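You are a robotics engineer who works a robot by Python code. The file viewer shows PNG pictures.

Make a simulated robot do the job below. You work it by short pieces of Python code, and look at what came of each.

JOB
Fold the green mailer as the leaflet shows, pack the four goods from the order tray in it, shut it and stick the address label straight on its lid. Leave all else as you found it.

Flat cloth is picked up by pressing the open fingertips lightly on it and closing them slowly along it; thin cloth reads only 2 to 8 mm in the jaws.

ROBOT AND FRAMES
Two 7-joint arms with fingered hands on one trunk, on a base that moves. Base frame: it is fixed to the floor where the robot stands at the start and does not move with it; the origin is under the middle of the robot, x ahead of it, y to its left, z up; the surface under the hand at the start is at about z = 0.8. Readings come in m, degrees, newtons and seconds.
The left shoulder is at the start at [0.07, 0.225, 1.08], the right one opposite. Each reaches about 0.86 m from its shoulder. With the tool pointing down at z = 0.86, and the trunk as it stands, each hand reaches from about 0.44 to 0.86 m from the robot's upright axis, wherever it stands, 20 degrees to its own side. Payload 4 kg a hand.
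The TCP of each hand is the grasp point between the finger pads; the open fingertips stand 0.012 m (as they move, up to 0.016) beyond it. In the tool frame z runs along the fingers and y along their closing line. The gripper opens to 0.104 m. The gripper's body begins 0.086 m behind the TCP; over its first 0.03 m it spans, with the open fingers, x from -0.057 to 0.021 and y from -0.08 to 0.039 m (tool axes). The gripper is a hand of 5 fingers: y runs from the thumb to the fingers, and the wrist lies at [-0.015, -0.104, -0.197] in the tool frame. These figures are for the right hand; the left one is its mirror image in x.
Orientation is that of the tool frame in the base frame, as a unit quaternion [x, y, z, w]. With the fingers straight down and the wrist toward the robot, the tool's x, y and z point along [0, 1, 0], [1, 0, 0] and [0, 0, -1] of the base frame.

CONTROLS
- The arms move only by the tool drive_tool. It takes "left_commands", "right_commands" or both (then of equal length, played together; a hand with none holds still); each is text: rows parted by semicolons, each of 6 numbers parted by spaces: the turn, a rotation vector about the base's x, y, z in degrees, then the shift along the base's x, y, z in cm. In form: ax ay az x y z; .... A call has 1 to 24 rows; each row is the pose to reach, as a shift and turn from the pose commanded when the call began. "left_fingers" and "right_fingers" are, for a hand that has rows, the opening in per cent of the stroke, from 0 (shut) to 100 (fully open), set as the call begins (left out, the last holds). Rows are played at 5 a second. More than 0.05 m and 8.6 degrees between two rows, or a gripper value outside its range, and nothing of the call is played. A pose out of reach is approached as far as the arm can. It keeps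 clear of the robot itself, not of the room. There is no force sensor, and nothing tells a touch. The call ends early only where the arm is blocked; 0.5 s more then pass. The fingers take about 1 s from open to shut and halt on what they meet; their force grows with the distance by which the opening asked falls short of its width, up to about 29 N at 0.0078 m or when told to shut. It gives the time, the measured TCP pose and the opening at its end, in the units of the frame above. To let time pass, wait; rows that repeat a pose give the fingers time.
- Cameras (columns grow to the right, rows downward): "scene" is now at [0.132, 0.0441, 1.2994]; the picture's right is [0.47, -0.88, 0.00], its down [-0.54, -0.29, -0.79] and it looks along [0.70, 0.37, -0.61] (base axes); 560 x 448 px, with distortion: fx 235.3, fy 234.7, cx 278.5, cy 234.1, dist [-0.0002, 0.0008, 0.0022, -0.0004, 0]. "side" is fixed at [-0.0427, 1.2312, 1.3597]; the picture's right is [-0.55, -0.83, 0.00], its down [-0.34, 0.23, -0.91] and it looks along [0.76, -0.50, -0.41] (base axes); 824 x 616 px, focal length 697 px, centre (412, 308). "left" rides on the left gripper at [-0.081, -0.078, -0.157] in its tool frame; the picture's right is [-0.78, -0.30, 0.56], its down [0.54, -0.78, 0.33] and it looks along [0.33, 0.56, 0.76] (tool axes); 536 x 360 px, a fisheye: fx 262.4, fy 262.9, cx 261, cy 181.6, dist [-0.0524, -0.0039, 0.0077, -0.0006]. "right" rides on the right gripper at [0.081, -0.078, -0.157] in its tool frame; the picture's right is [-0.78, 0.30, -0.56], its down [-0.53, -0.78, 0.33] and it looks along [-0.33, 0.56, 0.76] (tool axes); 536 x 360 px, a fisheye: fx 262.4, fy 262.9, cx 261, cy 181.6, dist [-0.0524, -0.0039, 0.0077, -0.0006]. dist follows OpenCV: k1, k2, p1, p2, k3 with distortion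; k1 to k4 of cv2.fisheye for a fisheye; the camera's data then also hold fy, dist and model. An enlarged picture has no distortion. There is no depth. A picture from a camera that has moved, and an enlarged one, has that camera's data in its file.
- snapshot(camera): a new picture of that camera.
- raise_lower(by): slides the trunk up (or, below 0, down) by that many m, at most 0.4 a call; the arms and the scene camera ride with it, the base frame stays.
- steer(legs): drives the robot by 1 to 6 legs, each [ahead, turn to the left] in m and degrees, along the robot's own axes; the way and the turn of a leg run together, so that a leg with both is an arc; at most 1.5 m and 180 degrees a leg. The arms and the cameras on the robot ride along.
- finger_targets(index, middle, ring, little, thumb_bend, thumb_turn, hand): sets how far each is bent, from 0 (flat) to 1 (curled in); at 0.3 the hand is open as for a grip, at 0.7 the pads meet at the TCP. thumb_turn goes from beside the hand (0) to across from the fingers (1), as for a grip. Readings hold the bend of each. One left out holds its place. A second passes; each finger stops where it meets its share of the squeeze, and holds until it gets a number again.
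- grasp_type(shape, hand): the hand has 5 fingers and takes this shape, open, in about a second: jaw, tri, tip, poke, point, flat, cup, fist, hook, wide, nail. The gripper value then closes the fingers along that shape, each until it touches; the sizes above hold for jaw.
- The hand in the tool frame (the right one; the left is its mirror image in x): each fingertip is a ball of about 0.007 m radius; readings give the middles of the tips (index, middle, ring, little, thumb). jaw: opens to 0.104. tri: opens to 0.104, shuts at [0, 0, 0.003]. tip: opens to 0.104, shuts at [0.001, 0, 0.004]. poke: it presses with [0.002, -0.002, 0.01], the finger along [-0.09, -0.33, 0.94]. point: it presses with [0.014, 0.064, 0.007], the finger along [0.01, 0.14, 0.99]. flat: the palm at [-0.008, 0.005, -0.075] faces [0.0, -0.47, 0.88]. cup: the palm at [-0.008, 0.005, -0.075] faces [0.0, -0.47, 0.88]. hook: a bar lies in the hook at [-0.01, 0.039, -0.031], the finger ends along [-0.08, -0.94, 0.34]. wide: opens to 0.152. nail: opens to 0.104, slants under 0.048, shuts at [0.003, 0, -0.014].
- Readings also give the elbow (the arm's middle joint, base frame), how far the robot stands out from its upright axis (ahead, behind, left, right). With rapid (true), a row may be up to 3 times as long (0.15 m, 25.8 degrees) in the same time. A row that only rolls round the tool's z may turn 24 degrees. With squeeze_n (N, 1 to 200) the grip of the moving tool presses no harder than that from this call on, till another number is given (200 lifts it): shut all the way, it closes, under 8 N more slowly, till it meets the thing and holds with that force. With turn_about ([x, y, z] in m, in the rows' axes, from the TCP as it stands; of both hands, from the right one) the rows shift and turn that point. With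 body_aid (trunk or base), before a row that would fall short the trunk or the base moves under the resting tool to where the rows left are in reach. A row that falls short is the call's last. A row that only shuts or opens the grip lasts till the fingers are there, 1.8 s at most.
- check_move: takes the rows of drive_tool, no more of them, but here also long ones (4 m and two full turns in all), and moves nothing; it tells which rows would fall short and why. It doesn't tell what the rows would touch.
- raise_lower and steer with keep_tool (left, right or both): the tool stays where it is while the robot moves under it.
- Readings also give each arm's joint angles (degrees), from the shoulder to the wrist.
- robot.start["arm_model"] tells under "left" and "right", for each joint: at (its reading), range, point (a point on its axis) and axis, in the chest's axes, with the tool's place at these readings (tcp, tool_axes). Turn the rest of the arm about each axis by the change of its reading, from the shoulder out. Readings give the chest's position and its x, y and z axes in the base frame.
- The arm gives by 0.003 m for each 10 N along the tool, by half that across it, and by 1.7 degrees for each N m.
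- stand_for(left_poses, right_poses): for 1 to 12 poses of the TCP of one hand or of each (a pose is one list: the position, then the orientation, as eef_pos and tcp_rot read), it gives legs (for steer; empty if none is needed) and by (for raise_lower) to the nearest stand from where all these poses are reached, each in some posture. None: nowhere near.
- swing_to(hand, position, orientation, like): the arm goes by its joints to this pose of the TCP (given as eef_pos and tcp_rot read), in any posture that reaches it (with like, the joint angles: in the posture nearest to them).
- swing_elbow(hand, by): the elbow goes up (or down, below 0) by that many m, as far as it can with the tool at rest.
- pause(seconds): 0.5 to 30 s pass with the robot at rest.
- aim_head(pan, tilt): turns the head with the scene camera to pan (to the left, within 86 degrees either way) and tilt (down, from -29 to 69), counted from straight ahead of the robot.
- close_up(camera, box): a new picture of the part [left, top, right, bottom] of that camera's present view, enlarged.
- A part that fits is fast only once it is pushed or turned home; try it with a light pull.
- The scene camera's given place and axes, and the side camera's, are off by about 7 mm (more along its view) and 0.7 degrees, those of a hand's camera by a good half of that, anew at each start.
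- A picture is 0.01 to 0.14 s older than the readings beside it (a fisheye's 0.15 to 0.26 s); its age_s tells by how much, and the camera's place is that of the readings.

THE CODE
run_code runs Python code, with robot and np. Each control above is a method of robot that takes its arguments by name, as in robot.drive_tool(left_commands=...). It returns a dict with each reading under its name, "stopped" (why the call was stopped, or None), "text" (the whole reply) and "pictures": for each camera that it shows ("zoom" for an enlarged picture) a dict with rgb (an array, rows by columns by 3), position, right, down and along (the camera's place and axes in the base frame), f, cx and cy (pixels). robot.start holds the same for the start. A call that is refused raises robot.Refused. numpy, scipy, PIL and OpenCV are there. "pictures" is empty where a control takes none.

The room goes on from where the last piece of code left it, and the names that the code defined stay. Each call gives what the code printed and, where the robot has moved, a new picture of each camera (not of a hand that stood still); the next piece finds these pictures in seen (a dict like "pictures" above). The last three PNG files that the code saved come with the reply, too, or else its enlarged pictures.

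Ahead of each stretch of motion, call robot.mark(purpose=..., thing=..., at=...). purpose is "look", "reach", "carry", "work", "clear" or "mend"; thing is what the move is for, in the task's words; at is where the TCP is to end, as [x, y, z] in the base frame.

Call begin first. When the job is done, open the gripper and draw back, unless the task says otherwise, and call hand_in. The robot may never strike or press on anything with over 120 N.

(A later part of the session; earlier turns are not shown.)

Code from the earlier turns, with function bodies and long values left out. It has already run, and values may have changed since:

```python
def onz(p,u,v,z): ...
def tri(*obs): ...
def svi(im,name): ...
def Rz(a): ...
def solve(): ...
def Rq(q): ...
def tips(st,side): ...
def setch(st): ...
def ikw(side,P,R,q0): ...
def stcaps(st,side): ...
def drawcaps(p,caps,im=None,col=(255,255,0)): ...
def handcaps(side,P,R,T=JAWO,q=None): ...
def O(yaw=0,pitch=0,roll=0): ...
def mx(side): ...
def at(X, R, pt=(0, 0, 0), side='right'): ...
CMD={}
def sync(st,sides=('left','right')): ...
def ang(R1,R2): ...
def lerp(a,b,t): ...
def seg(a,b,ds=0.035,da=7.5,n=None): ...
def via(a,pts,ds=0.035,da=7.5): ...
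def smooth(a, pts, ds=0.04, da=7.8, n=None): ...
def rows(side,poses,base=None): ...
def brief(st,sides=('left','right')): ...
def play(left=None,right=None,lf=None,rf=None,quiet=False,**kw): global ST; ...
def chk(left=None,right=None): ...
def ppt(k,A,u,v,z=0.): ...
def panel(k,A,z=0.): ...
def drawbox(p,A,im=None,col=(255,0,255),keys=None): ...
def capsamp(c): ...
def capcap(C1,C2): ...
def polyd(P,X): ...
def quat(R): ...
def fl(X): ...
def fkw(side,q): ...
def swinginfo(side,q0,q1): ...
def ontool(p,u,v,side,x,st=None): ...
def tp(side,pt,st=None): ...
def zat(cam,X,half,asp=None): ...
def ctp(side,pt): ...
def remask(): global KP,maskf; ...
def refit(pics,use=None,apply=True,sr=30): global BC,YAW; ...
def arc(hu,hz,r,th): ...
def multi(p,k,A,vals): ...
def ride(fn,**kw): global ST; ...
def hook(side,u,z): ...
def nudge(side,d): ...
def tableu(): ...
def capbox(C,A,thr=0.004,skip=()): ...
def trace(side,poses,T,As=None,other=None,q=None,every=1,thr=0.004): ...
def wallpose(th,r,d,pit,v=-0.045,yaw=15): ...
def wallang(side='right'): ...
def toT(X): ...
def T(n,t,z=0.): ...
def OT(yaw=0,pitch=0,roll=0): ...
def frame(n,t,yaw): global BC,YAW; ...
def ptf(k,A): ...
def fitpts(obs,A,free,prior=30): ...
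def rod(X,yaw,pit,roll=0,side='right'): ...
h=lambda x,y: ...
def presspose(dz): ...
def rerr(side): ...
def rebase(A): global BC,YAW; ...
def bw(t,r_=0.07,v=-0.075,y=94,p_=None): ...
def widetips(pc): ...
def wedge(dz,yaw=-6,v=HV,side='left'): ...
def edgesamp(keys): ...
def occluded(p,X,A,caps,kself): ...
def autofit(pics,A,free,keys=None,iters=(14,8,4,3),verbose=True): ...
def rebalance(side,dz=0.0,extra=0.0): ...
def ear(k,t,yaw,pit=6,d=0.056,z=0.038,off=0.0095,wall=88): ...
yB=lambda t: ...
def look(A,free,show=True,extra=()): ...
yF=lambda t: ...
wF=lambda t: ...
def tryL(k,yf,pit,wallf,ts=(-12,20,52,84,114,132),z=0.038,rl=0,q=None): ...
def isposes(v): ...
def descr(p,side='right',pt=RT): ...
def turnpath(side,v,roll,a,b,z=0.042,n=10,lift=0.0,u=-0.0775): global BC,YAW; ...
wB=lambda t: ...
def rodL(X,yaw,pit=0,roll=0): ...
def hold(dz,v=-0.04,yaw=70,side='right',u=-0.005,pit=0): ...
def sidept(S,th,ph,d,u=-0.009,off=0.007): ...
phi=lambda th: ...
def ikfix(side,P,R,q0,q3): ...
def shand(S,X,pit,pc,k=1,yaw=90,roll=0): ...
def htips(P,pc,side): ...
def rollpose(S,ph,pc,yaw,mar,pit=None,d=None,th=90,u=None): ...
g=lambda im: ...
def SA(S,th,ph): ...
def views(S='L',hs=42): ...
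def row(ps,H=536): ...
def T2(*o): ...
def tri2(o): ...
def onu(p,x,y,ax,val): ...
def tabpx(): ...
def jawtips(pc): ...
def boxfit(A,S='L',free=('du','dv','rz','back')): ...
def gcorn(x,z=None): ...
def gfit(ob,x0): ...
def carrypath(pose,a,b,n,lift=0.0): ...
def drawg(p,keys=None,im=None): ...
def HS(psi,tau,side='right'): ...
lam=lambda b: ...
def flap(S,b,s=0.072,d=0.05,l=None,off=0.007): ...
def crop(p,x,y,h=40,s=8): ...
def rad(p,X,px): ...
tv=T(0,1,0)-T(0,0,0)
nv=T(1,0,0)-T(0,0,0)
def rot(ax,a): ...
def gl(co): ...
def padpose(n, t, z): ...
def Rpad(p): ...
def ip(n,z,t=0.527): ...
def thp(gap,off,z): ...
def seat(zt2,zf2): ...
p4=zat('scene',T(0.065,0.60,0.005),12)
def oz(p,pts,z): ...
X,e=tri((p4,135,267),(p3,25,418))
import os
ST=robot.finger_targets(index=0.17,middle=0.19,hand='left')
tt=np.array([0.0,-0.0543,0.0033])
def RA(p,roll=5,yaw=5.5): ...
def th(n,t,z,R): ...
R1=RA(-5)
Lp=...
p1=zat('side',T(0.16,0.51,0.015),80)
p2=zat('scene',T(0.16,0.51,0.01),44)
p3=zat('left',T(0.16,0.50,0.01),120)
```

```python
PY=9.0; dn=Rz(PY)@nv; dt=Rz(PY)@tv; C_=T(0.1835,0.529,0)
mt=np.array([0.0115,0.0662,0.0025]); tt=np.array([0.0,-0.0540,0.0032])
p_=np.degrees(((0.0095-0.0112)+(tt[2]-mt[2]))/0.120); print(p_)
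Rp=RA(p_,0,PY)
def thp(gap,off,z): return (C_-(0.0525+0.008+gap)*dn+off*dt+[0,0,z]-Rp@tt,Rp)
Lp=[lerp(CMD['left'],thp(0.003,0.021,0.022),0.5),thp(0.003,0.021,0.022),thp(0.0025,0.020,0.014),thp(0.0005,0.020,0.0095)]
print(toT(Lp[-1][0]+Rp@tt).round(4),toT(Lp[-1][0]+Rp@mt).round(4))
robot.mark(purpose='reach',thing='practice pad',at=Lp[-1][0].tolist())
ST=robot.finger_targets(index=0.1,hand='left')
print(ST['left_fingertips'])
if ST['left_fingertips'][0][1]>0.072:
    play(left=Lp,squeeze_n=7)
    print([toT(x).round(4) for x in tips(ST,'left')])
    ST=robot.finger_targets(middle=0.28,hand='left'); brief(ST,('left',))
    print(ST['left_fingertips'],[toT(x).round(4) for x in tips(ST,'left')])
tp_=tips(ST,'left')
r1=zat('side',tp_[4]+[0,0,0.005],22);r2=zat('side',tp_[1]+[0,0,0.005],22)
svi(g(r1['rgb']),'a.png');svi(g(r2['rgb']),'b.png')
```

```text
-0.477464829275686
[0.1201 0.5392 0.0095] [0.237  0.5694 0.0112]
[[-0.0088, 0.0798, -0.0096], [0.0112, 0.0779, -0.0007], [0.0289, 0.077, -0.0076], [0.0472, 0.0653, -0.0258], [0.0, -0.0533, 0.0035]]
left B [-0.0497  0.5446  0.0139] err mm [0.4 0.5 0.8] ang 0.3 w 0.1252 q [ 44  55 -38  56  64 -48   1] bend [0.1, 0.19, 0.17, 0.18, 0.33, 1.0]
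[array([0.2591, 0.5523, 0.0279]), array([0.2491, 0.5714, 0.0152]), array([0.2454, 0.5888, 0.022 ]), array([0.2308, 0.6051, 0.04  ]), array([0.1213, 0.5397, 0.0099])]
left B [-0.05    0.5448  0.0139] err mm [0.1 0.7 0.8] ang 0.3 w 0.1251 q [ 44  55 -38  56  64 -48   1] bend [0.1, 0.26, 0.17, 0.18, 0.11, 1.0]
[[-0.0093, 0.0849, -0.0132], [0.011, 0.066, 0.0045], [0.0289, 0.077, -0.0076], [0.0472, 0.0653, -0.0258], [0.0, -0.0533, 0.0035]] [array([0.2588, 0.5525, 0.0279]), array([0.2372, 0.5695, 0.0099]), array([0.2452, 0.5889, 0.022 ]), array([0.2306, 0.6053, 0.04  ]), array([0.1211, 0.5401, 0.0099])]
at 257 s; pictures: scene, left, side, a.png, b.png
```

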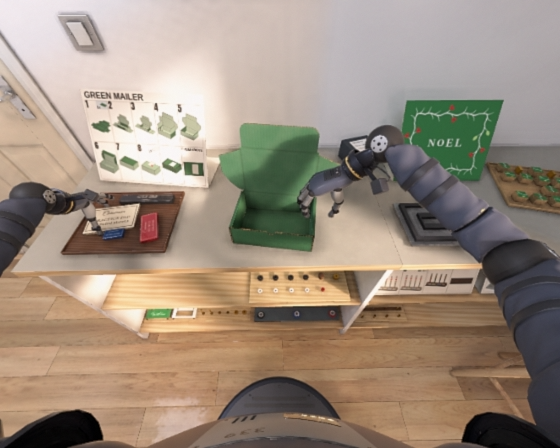

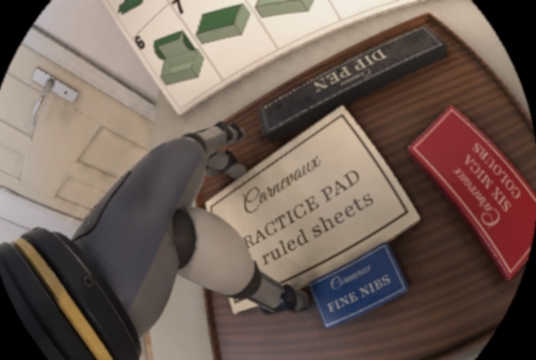

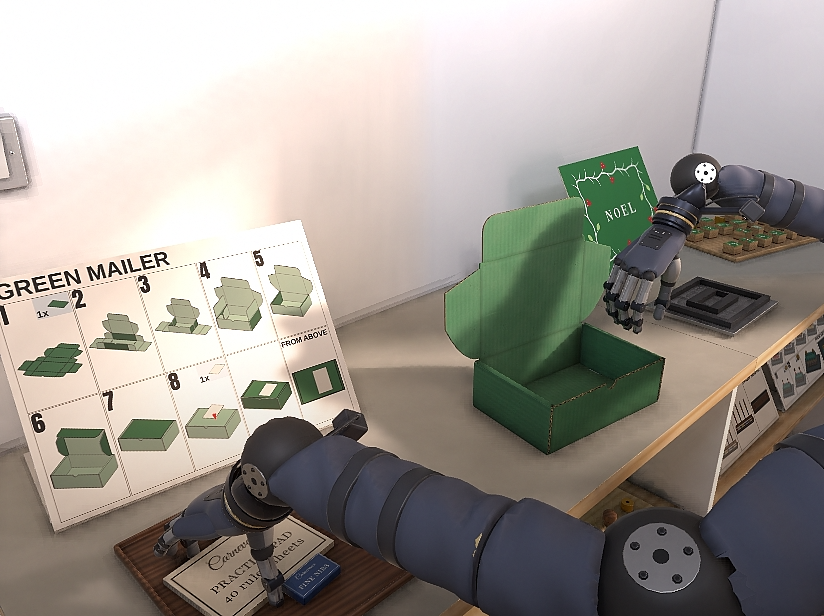

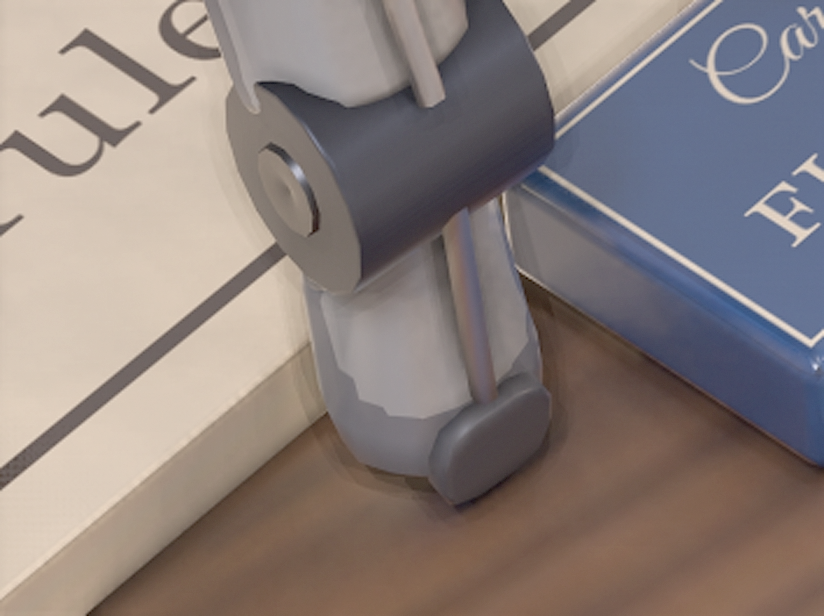

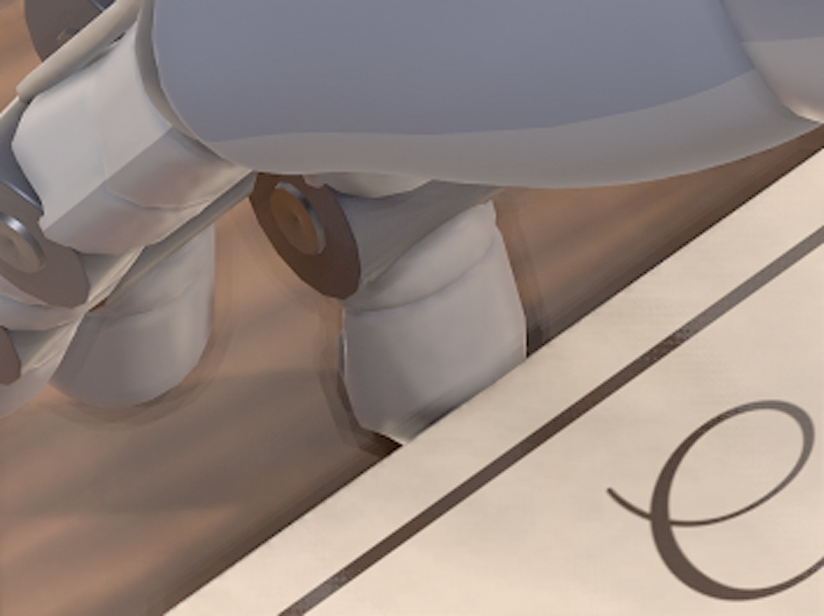

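```python
Pc,Rc=CMD['left']
mt=np.array([0.011,0.066,0.0035]); Xm0=Pc+Rc@mt
def Apose(a,sn=0,st=0,dz=0):
    R_=rot(dt,a)@Rc
    return (Xm0+sn*dn+st*dt+[0,0,dz]-R_@mt,R_)
Lp=[Apose(2.5),Apose(7,0,0,0.0003),Apose(12,0,0,0.0005)]
print([toT(p_[0]+p_[1]@tt).round(4) for p_ in Lp],toT(Xm0))
chk(left=Lp+[Apose(12,-0.0465,-0.008)])
robot.mark(purpose='work',thing='practice pad',at=Lp[-1][0].tolist())
play(left=Lp)
print(ST['left_fingertips'],[toT(x).round(4) for x in tips(ST,'left')])
tp_=tips(ST,'left')
r1=zat('side',tp_[4]+[0,0,0.0],35);p2=zat('scene',T(0.17,0.52,0.015),40)
svi(g(r1['rgb']),'a.png');svi(p2['rgb'],'b.png')
```

```text
[array([0.1202, 0.5392, 0.0147]), array([0.1209, 0.5393, 0.0244]), array([0.1226, 0.5396, 0.035 ])] [0.2369 0.5688 0.0102]
every row is in reach
left fingertips at the last pose, as now bent (base frame): [[0.564, 1.066, 0.826], [0.537, 1.077, 0.813], [0.543, 1.099, 0.822], [0.53, 1.114, 0.842], [0.43, 1.029, 0.837]]
left B [-0.0483  0.545   0.0269] err mm [-0.1  0.4 -0.4] ang 0.4 w 0.1245 q [ 58  48 -42  40  63 -62  -7] bend [0.1, 0.28, 0.17, 0.18, 0.11, 1.0]
[[-0.0093, 0.0849, -0.0132], [0.011, 0.0619, 0.004], [0.0289, 0.078, -0.0078], [0.0472, 0.0653, -0.0258], [0.0, -0.0533, 0.0035]] [array([0.2616, 0.5527, 0.0231]), array([0.2328, 0.5686, 0.0107]), array([0.2479, 0.5892, 0.0189]), array([0.2362, 0.606 , 0.039 ]), array([0.1231, 0.5401, 0.034 ])]
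at 259 s; pictures: scene, left, side, a.png, b.png
```

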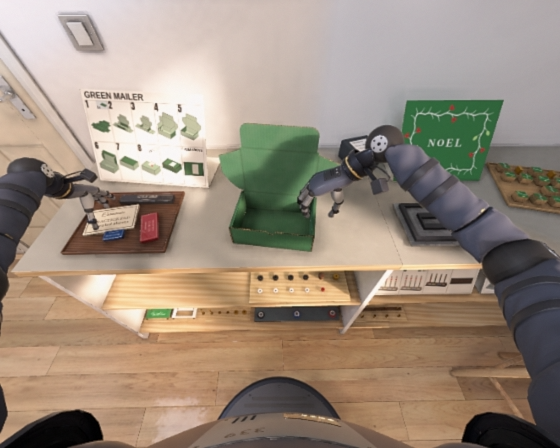

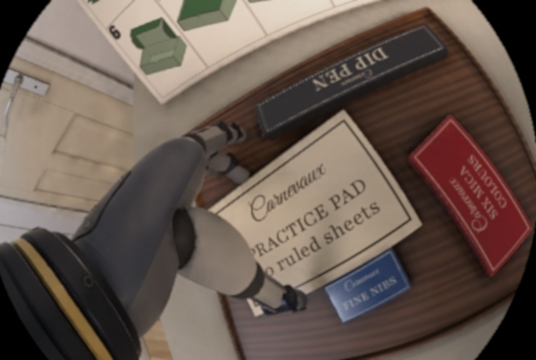

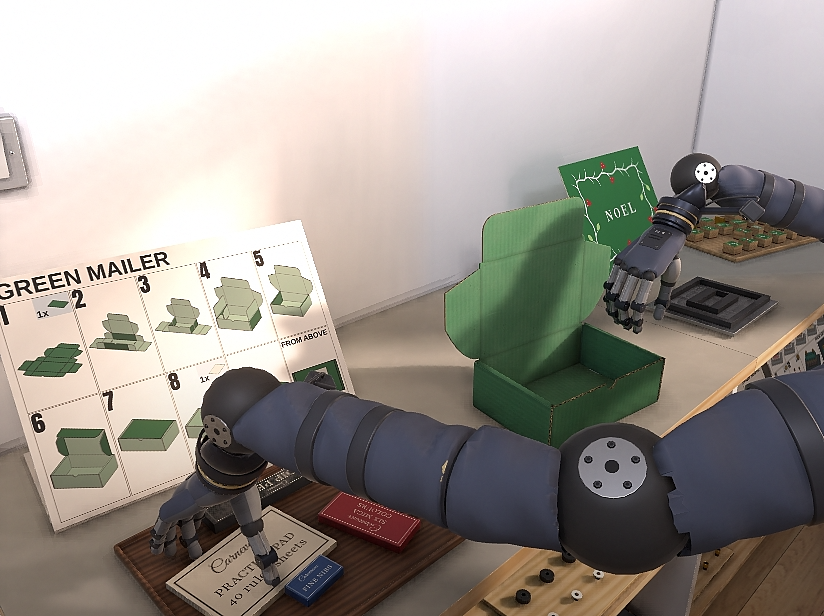

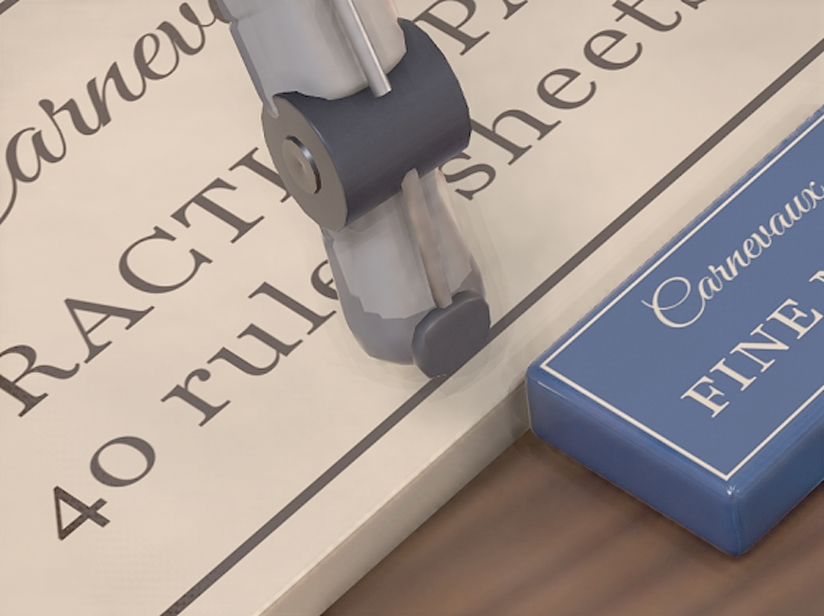

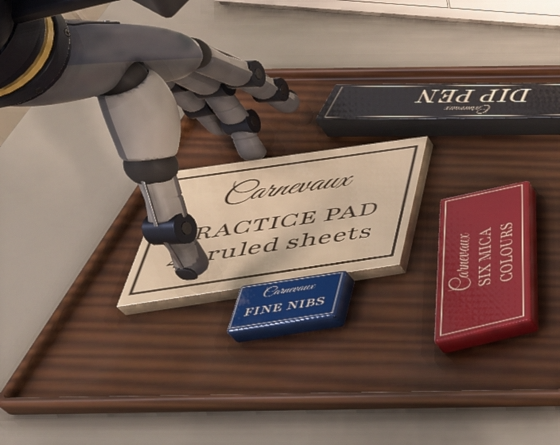

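```python
print('pad',oz(p2,[(117,307),(405,263),(430,137)],0.011))
print('blue',oz(p2,[(241,286),(346,271),(341,313),(227,333)],0.0138))
REFbox=T(0.31,0.46,0.005)
ref1=zat('scene',T(0.30,0.45,0.008),30); ref2=zat('scene',T(0.053,0.335,0.005),10)
svi(g(ref1['rgb']),'a.png');svi(g(ref2['rgb']),'b.png')
# scoop model: 2D, x along n from pen face, z above tray floor
def ball(theta,psi,r=0.008,L=0.105,h=0.008):
    # psi: total rolling angle (deg) from the top edge
    s=np.radians(psi)*r
    if s<=h: a,b=L+r,-s
    else:
        q=(s-h)/r; a,b=L+r*np.cos(q),-h-r*np.sin(q)
    c,s_=np.cos(np.radians(theta)),np.sin(np.radians(theta))
    zp=h if theta<30 else h*np.cos(np.radians(theta))+ (h-h*np.cos(np.radians(30)))*max(0,(40-theta)/10)
    return -a*c+b*s_, zp+a*s_+b*c
for th_,dp in ((0,0),(3,3),(8,9),(14,16),(21,24),(28,32),(35,40),(41,48),(45,56)):
    print(th_,dp,np.round(ball(th_,th_+dp),4))
```

```text
pad [[0.1135 0.5907 0.011 ]
 [0.1425 0.4428 0.011 ]
 [0.2436 0.4634 0.011 ]]
blue [[0.125  0.526  0.0138]
 [0.1348 0.4717 0.0138]
 [0.1049 0.463  0.0138]
 [0.0923 0.5194 0.0138]]
0 0 [-0.113  0.008]
3 3 [-0.1129  0.0131]
8 9 [-0.1122  0.0214]
14 16 [-0.1107  0.0313]
21 24 [-0.1077  0.0426]
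28 32 [-0.1037  0.0536]
35 40 [-0.0982  0.0631]
41 48 [-0.0924  0.0702]
45 56 [-0.0879  0.0744]
at 259 s; pictures: a.png, b.png
```

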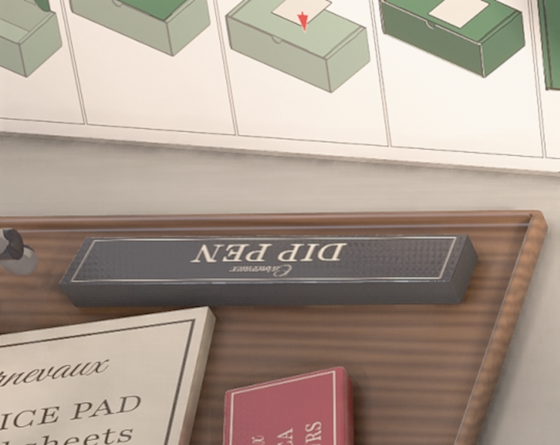

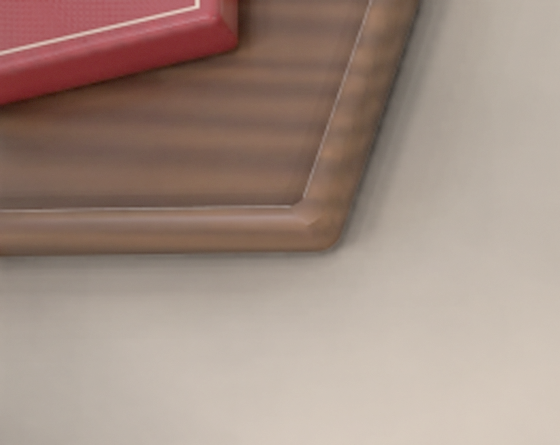

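```python
tt=np.array([0.0,-0.0538,0.003])
Pc,Rc=CMD['left']
R1=RA(-13,0,2)
Lp=[th(0.118,0.540,0.040,RA(5,0,8)),th(0.112,0.542,0.033,RA(-2,0,6)),th(0.110,0.543,0.022,RA(-8.5,0,4)),th(0.111,0.543,0.0135,R1),
    th(0.128,0.542,0.012,R1),th(0.1465,0.540,0.012,R1),th(0.1435,0.530,0.012,R1),th(0.1435,0.512,0.012,R1),th(0.150,0.508,0.0118,R1),th(0.157,0.508,0.0115,R1),th(0.162,0.508,0.0112,R1)]
print(toT(Pc+Rc@tt))
for p_ in Lp: print([toT(p_[0]+p_[1]@np.array(w)).round(3).tolist() for w in ([0.011,0.053,0.0045],)])
chk(left=Lp)
robot.mark(purpose='work',thing='practice pad',at=Lp[-1][0].tolist())
play(left=Lp,lf=60,squeeze_n=200)
print(ST['left_fingertips'],[toT(x).round(4) for x in tips(ST,'left')])
a1=zat('scene',T(0.30,0.45,0.008),30); a2=zat('scene',T(0.053,0.335,0.005),10)
tp_=tips(ST,'left')
r1=zat('side',tp_[4]+[0,0,0.005],25)
svi(row([g(ref1['rgb']),g(a1['rgb'])],445) if False else np.hstack([g(ref1['rgb']),g(a1['rgb'])]),'a.png');svi(np.hstack([g(ref2['rgb']),g(a2['rgb'])]),'b.png');svi(g(r1['rgb']),'c.png')
```

```text
[0.1228 0.5396 0.0351]
[[0.222, 0.566, 0.029]]
[[0.217, 0.564, 0.035]]
[[0.215, 0.561, 0.036]]
[[0.215, 0.558, 0.036]]
[[0.232, 0.557, 0.035]]
[[0.25, 0.555, 0.035]]
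[[0.247, 0.545, 0.035]]
[[0.247, 0.527, 0.035]]
[[0.254, 0.523, 0.034]]
[[0.261, 0.523, 0.034]]
[[0.266, 0.523, 0.034]]
every row is in reach
left fingertips at the last pose, as now bent (base frame): [[0.645, 1.046, 0.861], [0.623, 1.062, 0.839], [0.632, 1.082, 0.855], [0.613, 1.096, 0.869], [0.516, 1.028, 0.814]]
left B [-0.0063  0.5108  0.0261] err mm [-1.6 -1.8 -0.1] ang 0.5 w 0.0903 q [ 41  54 -36  60  66 -35  -5] bend [0.35, 0.35, 0.35, 0.35, 0.36, 0.98]
[[-0.0062, 0.0507, 0.0037], [0.0115, 0.0524, 0.0038], [0.0268, 0.0538, -0.0006], [0.0429, 0.0527, -0.0177], [0.0014, -0.0555, 0.0027]] [array([0.2622, 0.5035, 0.0341]), array([0.2634, 0.5213, 0.0343]), array([0.2633, 0.5366, 0.0389]), array([0.2578, 0.5526, 0.0552]), array([0.1584, 0.5081, 0.0108])]
at 261 s; pictures: scene, left, side, a.png, b.png, c.png
```

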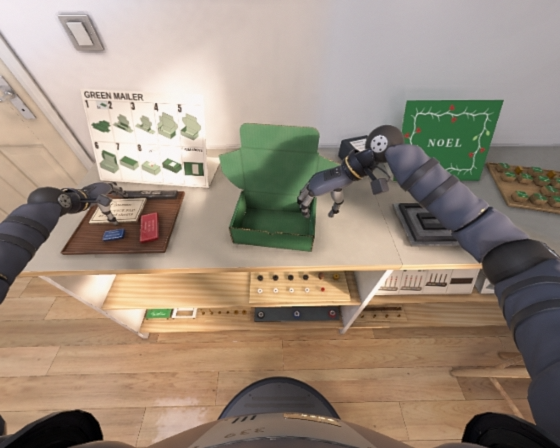

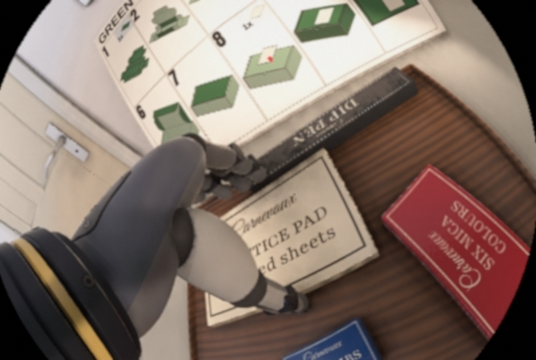

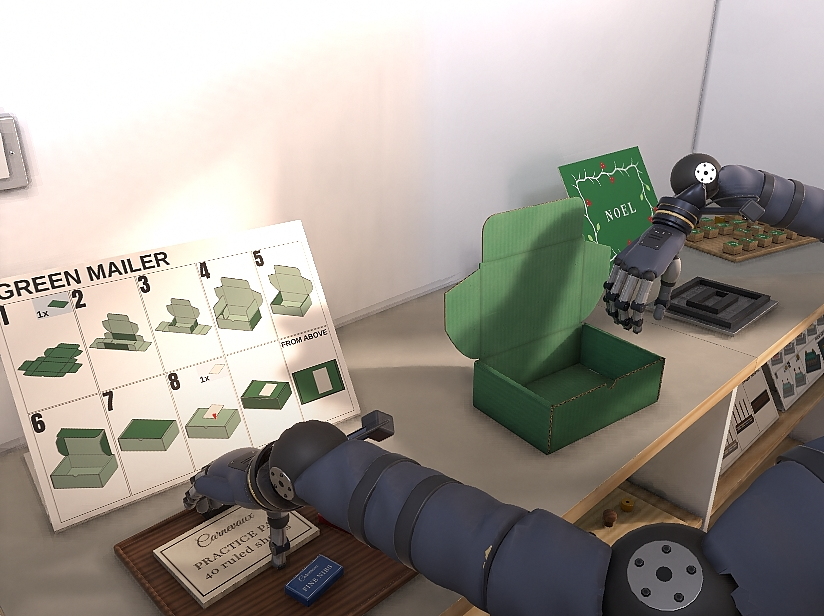

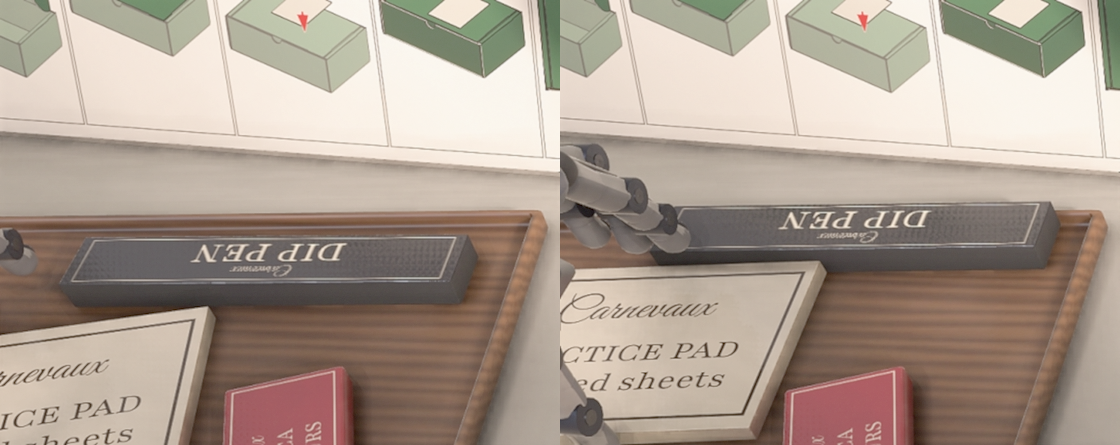

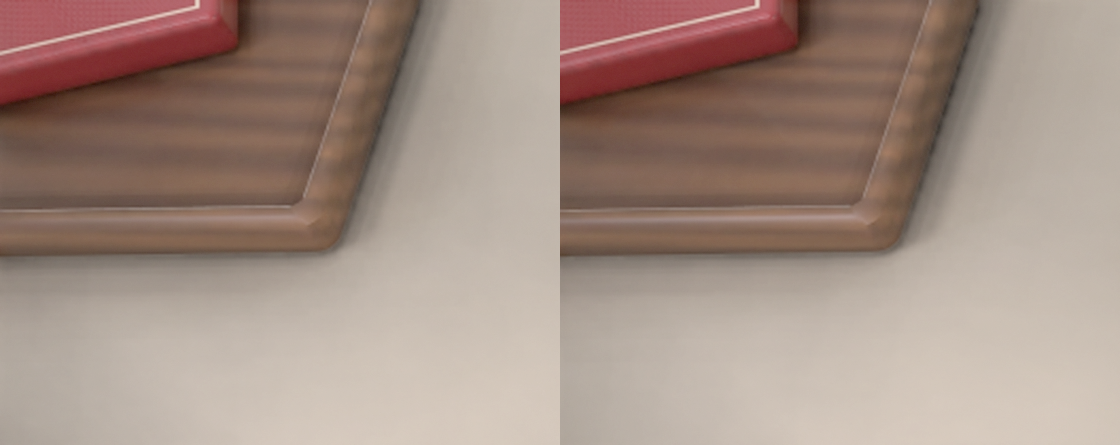

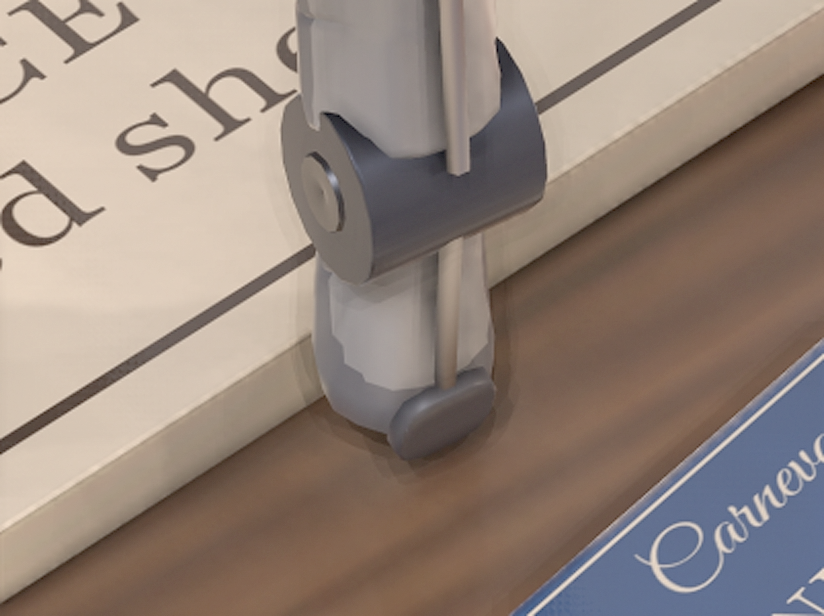

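```python
XP=0.2714; ZF=0.003
def scoop(theta,dp,inter=0.0036):
    x,z=ball(theta,theta+dp)
    c,s_=np.cos(np.radians(theta)),np.sin(np.radians(theta))
    return th(XP+x+inter*c,0.508,ZF+z-inter*s_,RA(-13-dp,0,2))
SP=[(1.5,5),(5,12),(10,19.5),(16,27),(23,34.5),(30,42),(36,49.5),(41,57)]
Lp=[scoop(*a_) for a_ in SP]
print([toT(p_[0]+p_[1]@tt).round(4).tolist() for p_ in Lp])
chk(left=Lp)
robot.mark(purpose='work',thing='practice pad',at=Lp[-1][0].tolist())
play(left=Lp)
print(ST['left_fingertips'],[toT(x).round(4) for x in tips(ST,'left')])
tp_=tips(ST,'left')
r1=zat('side',T(0.21,0.52,0.05),70); r2=zat('scene',T(0.21,0.52,0.05),36); r3=zat('left',tp_[4],70)
svi(g(r1['rgb']),'a.png');svi(g(r2['rgb']),'b.png');svi(g(r3['rgb']),'c.png')
```

```text
[[0.162, 0.508, 0.013], [0.1622, 0.508, 0.0182], [0.1629, 0.508, 0.0259], [0.1646, 0.508, 0.0354], [0.1676, 0.508, 0.0464], [0.1719, 0.508, 0.0569], [0.1767, 0.508, 0.0641], [0.1816, 0.508, 0.0696]]
every row is in reach
left fingertips at the last pose, as now bent (base frame): [[0.572, 1.033, 0.972], [0.568, 1.049, 0.973], [0.562, 1.064, 0.975], [0.542, 1.077, 0.98], [0.534, 1.032, 0.871]]
left B [-0.0213  0.5086  0.1207] err mm [-0.5 -0.3 -0.4] ang 0.4 w 0.0906 q [ 12  50 -16  69  46  30   8] bend [0.35, 0.35, 0.35, 0.35, 0.35, 0.98]
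[[-0.0062, 0.0507, 0.0037], [0.0115, 0.0524, 0.0038], [0.0266, 0.0533, -0.0002], [0.0429, 0.0527, -0.0177], [-0.0005, -0.0544, 0.0034]] [array([0.2176, 0.5026, 0.1671]), array([0.2177, 0.5203, 0.1687]), array([0.2139, 0.5353, 0.171 ]), array([0.1968, 0.5511, 0.1764]), array([0.1814, 0.5075, 0.0684])]
at 263 s; pictures: scene, left, side, a.png, b.png, c.png
```

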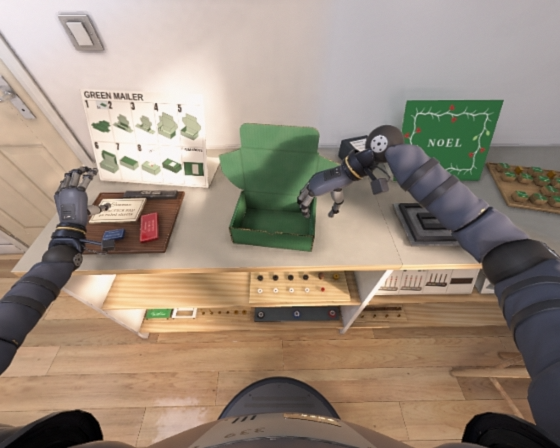

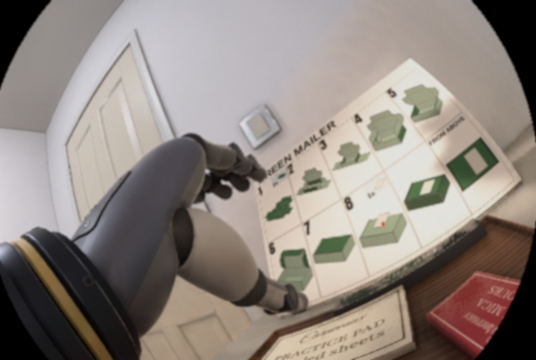

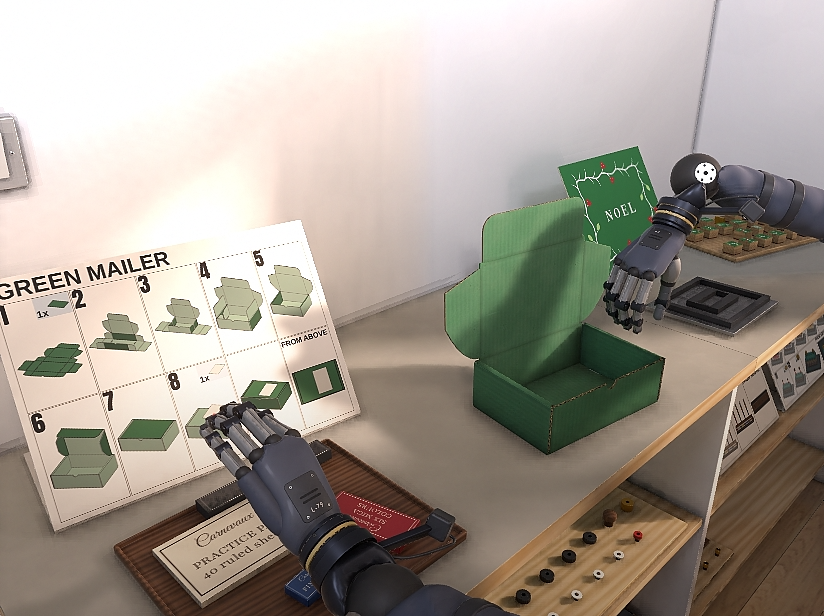

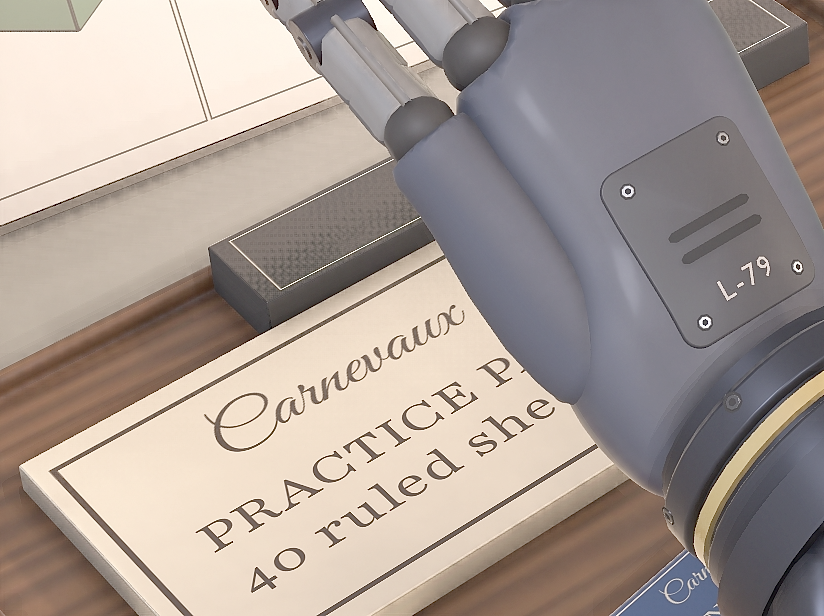

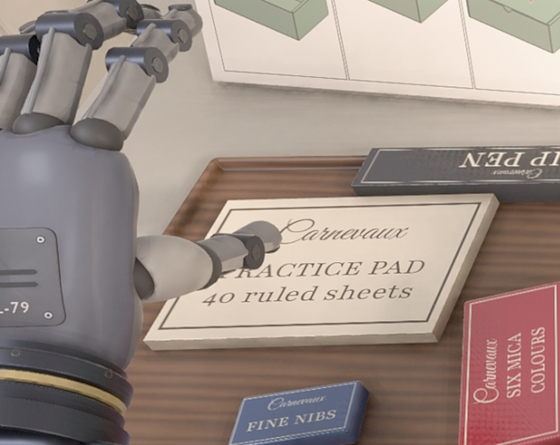

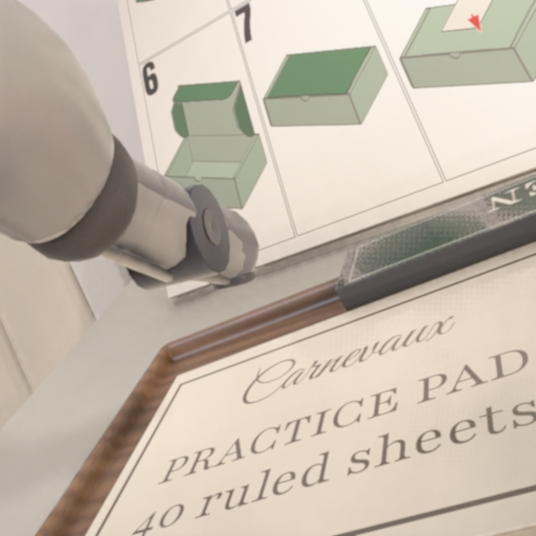

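```python
print('pad',oz(r2,[(143,340),(432,333),(494,194),(229,200)],0.011),oz(r1,[(20,467)],0.011))
print('pen',oz(r2,[(371,148),(352,183)],0.018),oz(r1,[(208,246),(266,297)],0.018),oz(r1,[(213,288),(261,335),(807,62)],0.003))
for nm,ob in dict(FL=[(r1,20,467),(r2,229,200),(r3,177,374)],penFL=[(r1,208,246),(r2,371,148),(r3,350,253)],rimFLin=[(r2,218,170),(r3,172,361)]).items():
    X,e=tri(*ob); print(nm,toT(X).round(4),e)
z1=zat('side',T(0.29,0.535,0.01),16); z2=zat('side',T(0.29,0.355,0.01),16); z3=zat('left',T(0.20,0.56,0.008),110)
svi(np.hstack([g(z1['rgb']),g(z2['rgb'])]),'a.png');svi(g(z3['rgb']),'b.png')
```

```text
pad [[0.167  0.5973 0.011 ]
 [0.1692 0.4487 0.011 ]
 [0.2738 0.4507 0.011 ]
 [0.2716 0.5987 0.011 ]] [[0.2709 0.5993 0.011 ]]
pen [[0.306  0.5285 0.018 ]
 [0.2767 0.5281 0.018 ]] [[0.3068 0.5281 0.018 ]
 [0.2772 0.5271 0.018 ]] [[0.308  0.5281 0.003 ]
 [0.2818 0.5281 0.003 ]
 [0.2762 0.3483 0.003 ]]
FL [0.2702 0.5995 0.0124] [0.0006 0.0018 0.0018]
penFL [0.3053 0.5288 0.019 ] [0.0003 0.001  0.001 ]
rimFLin [0.3012 0.6214 0.007 ] [0.0009 0.0009]
at 263 s; pictures: a.png, b.png
```

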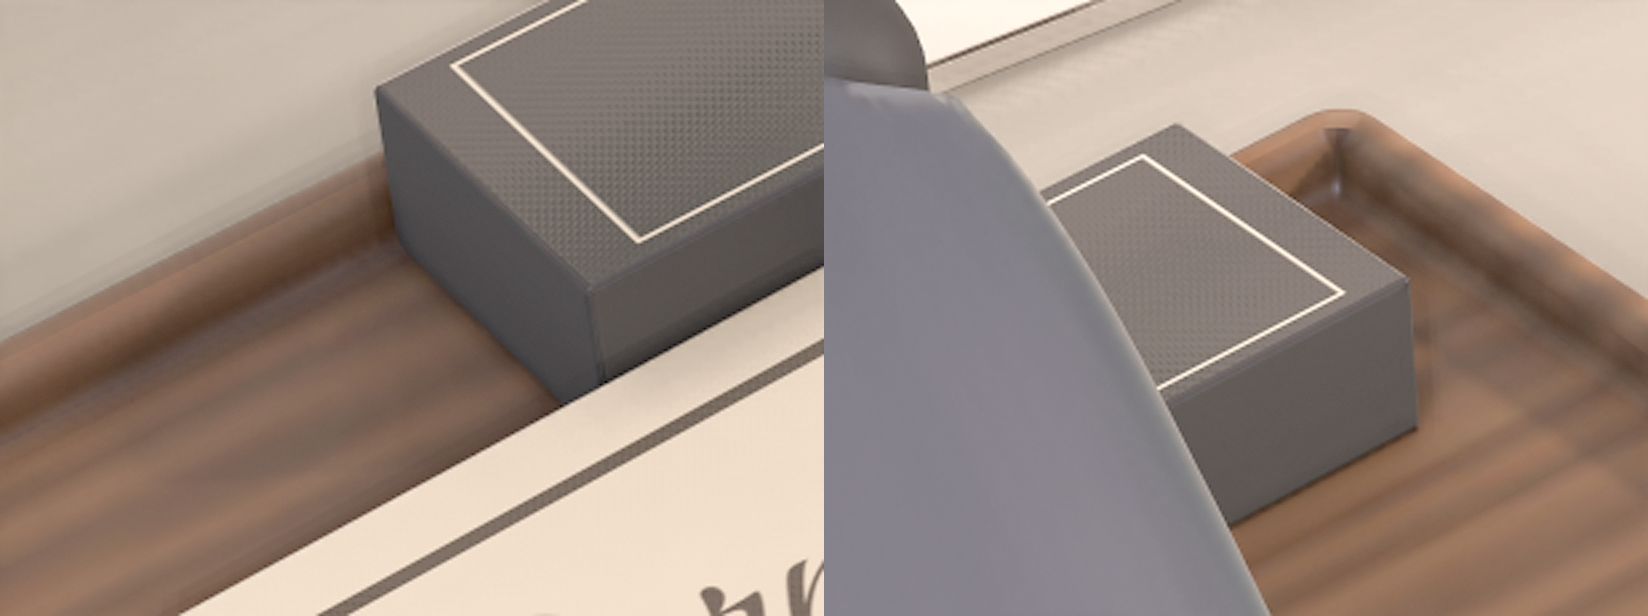

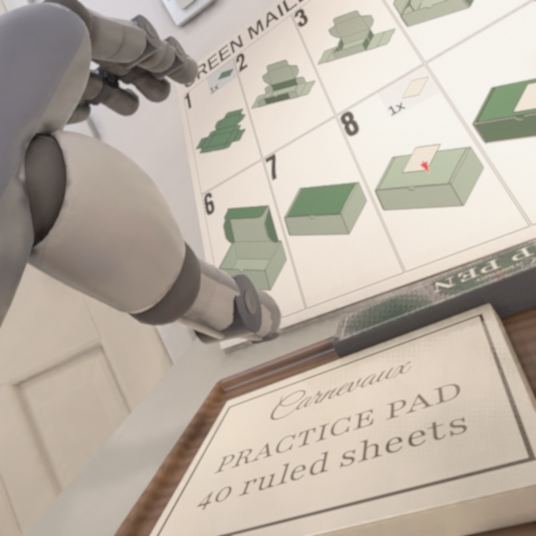

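```python
b1=zat('scene',T(0.30,0.45,0.008),30)
print(oz(a1,[(262,262),(215,438)],0.011))
im=np.hstack([crop(a1,255,265,40,8),crop(b1,255,265,40,8)]); svi(g(im),'a.png')
im=np.hstack([crop(a1,190,405,40,8),crop(b1,190,405,40,8)]); svi(g(im),'b.png')
```

```text
[[0.2734 0.4502 0.011 ]
 [0.1633 0.4346 0.011 ]]
at 263 s; pictures: a.png, b.png
```

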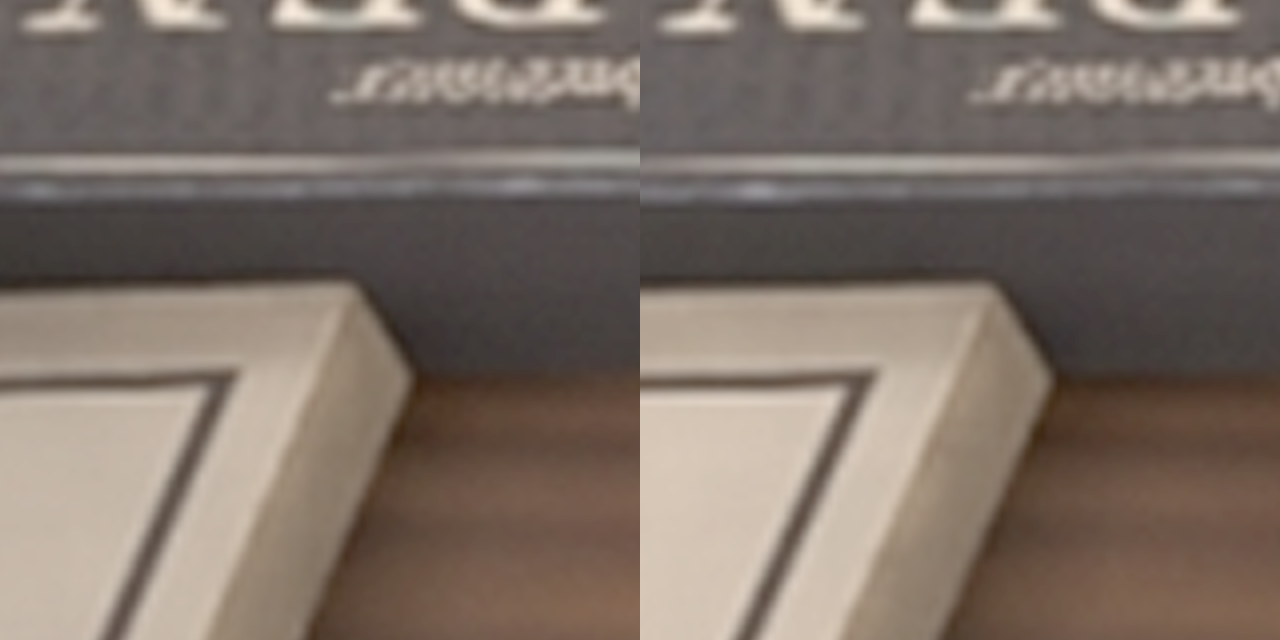

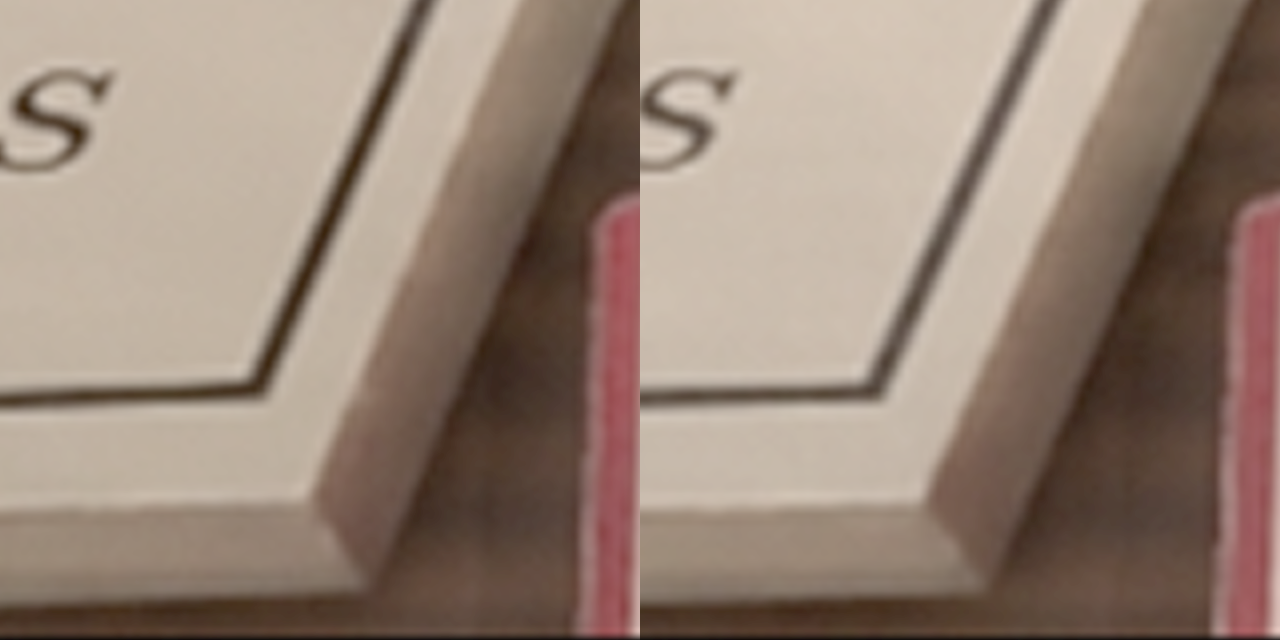

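```python
XP=0.273
back=[th(0.172,0.508,0.062,RA(-62,0,2)),th(0.163,0.508,0.053,RA(-54,0,2)),th(0.156,0.508,0.044,RA(-46,0,2)),th(0.152,0.508,0.036,RA(-38,0,2)),th(0.151,0.508,0.028,RA(-30,0,2)),th(0.151,0.508,0.020,RA(-22,0,2)),th(0.153,0.508,0.0125,RA(-14.5,0,2)),th(0.158,0.508,0.0102,RA(-13,0,2)),th(0.165,0.508,0.0102,RA(-13,0,2))]
robot.mark(purpose='mend',thing='practice pad',at=back[-1][0].tolist())
play(left=back)
print(ST['left_fingertips'][4],toT(tips(ST,'left')[4]).round(4))
tp_=tips(ST,'left')
r1=zat('side',tp_[4]+[0,0,0.005],25); a2=zat('scene',T(0.053,0.335,0.005),10); z1=zat('side',T(0.29,0.535,0.01),16)
svi(g(r1['rgb']),'a.png');svi(np.hstack([g(ref2['rgb']),g(a2['rgb'])]),'b.png');svi(g(z1['rgb']),'c.png')
```

```text
left B [-0.0026  0.5117  0.0247] err mm [-0.9 -1.4 -0.5] ang 0.4 w 0.0929 q [ 41  52 -35  58  66 -36  -6] bend [0.35, 0.35, 0.35, 0.35, 0.33, 0.98]
[0.0006, -0.0561, 0.0027] [0.1616 0.5074 0.0096]
at 266 s; pictures: scene, left, side, a.png, b.png, c.png
```

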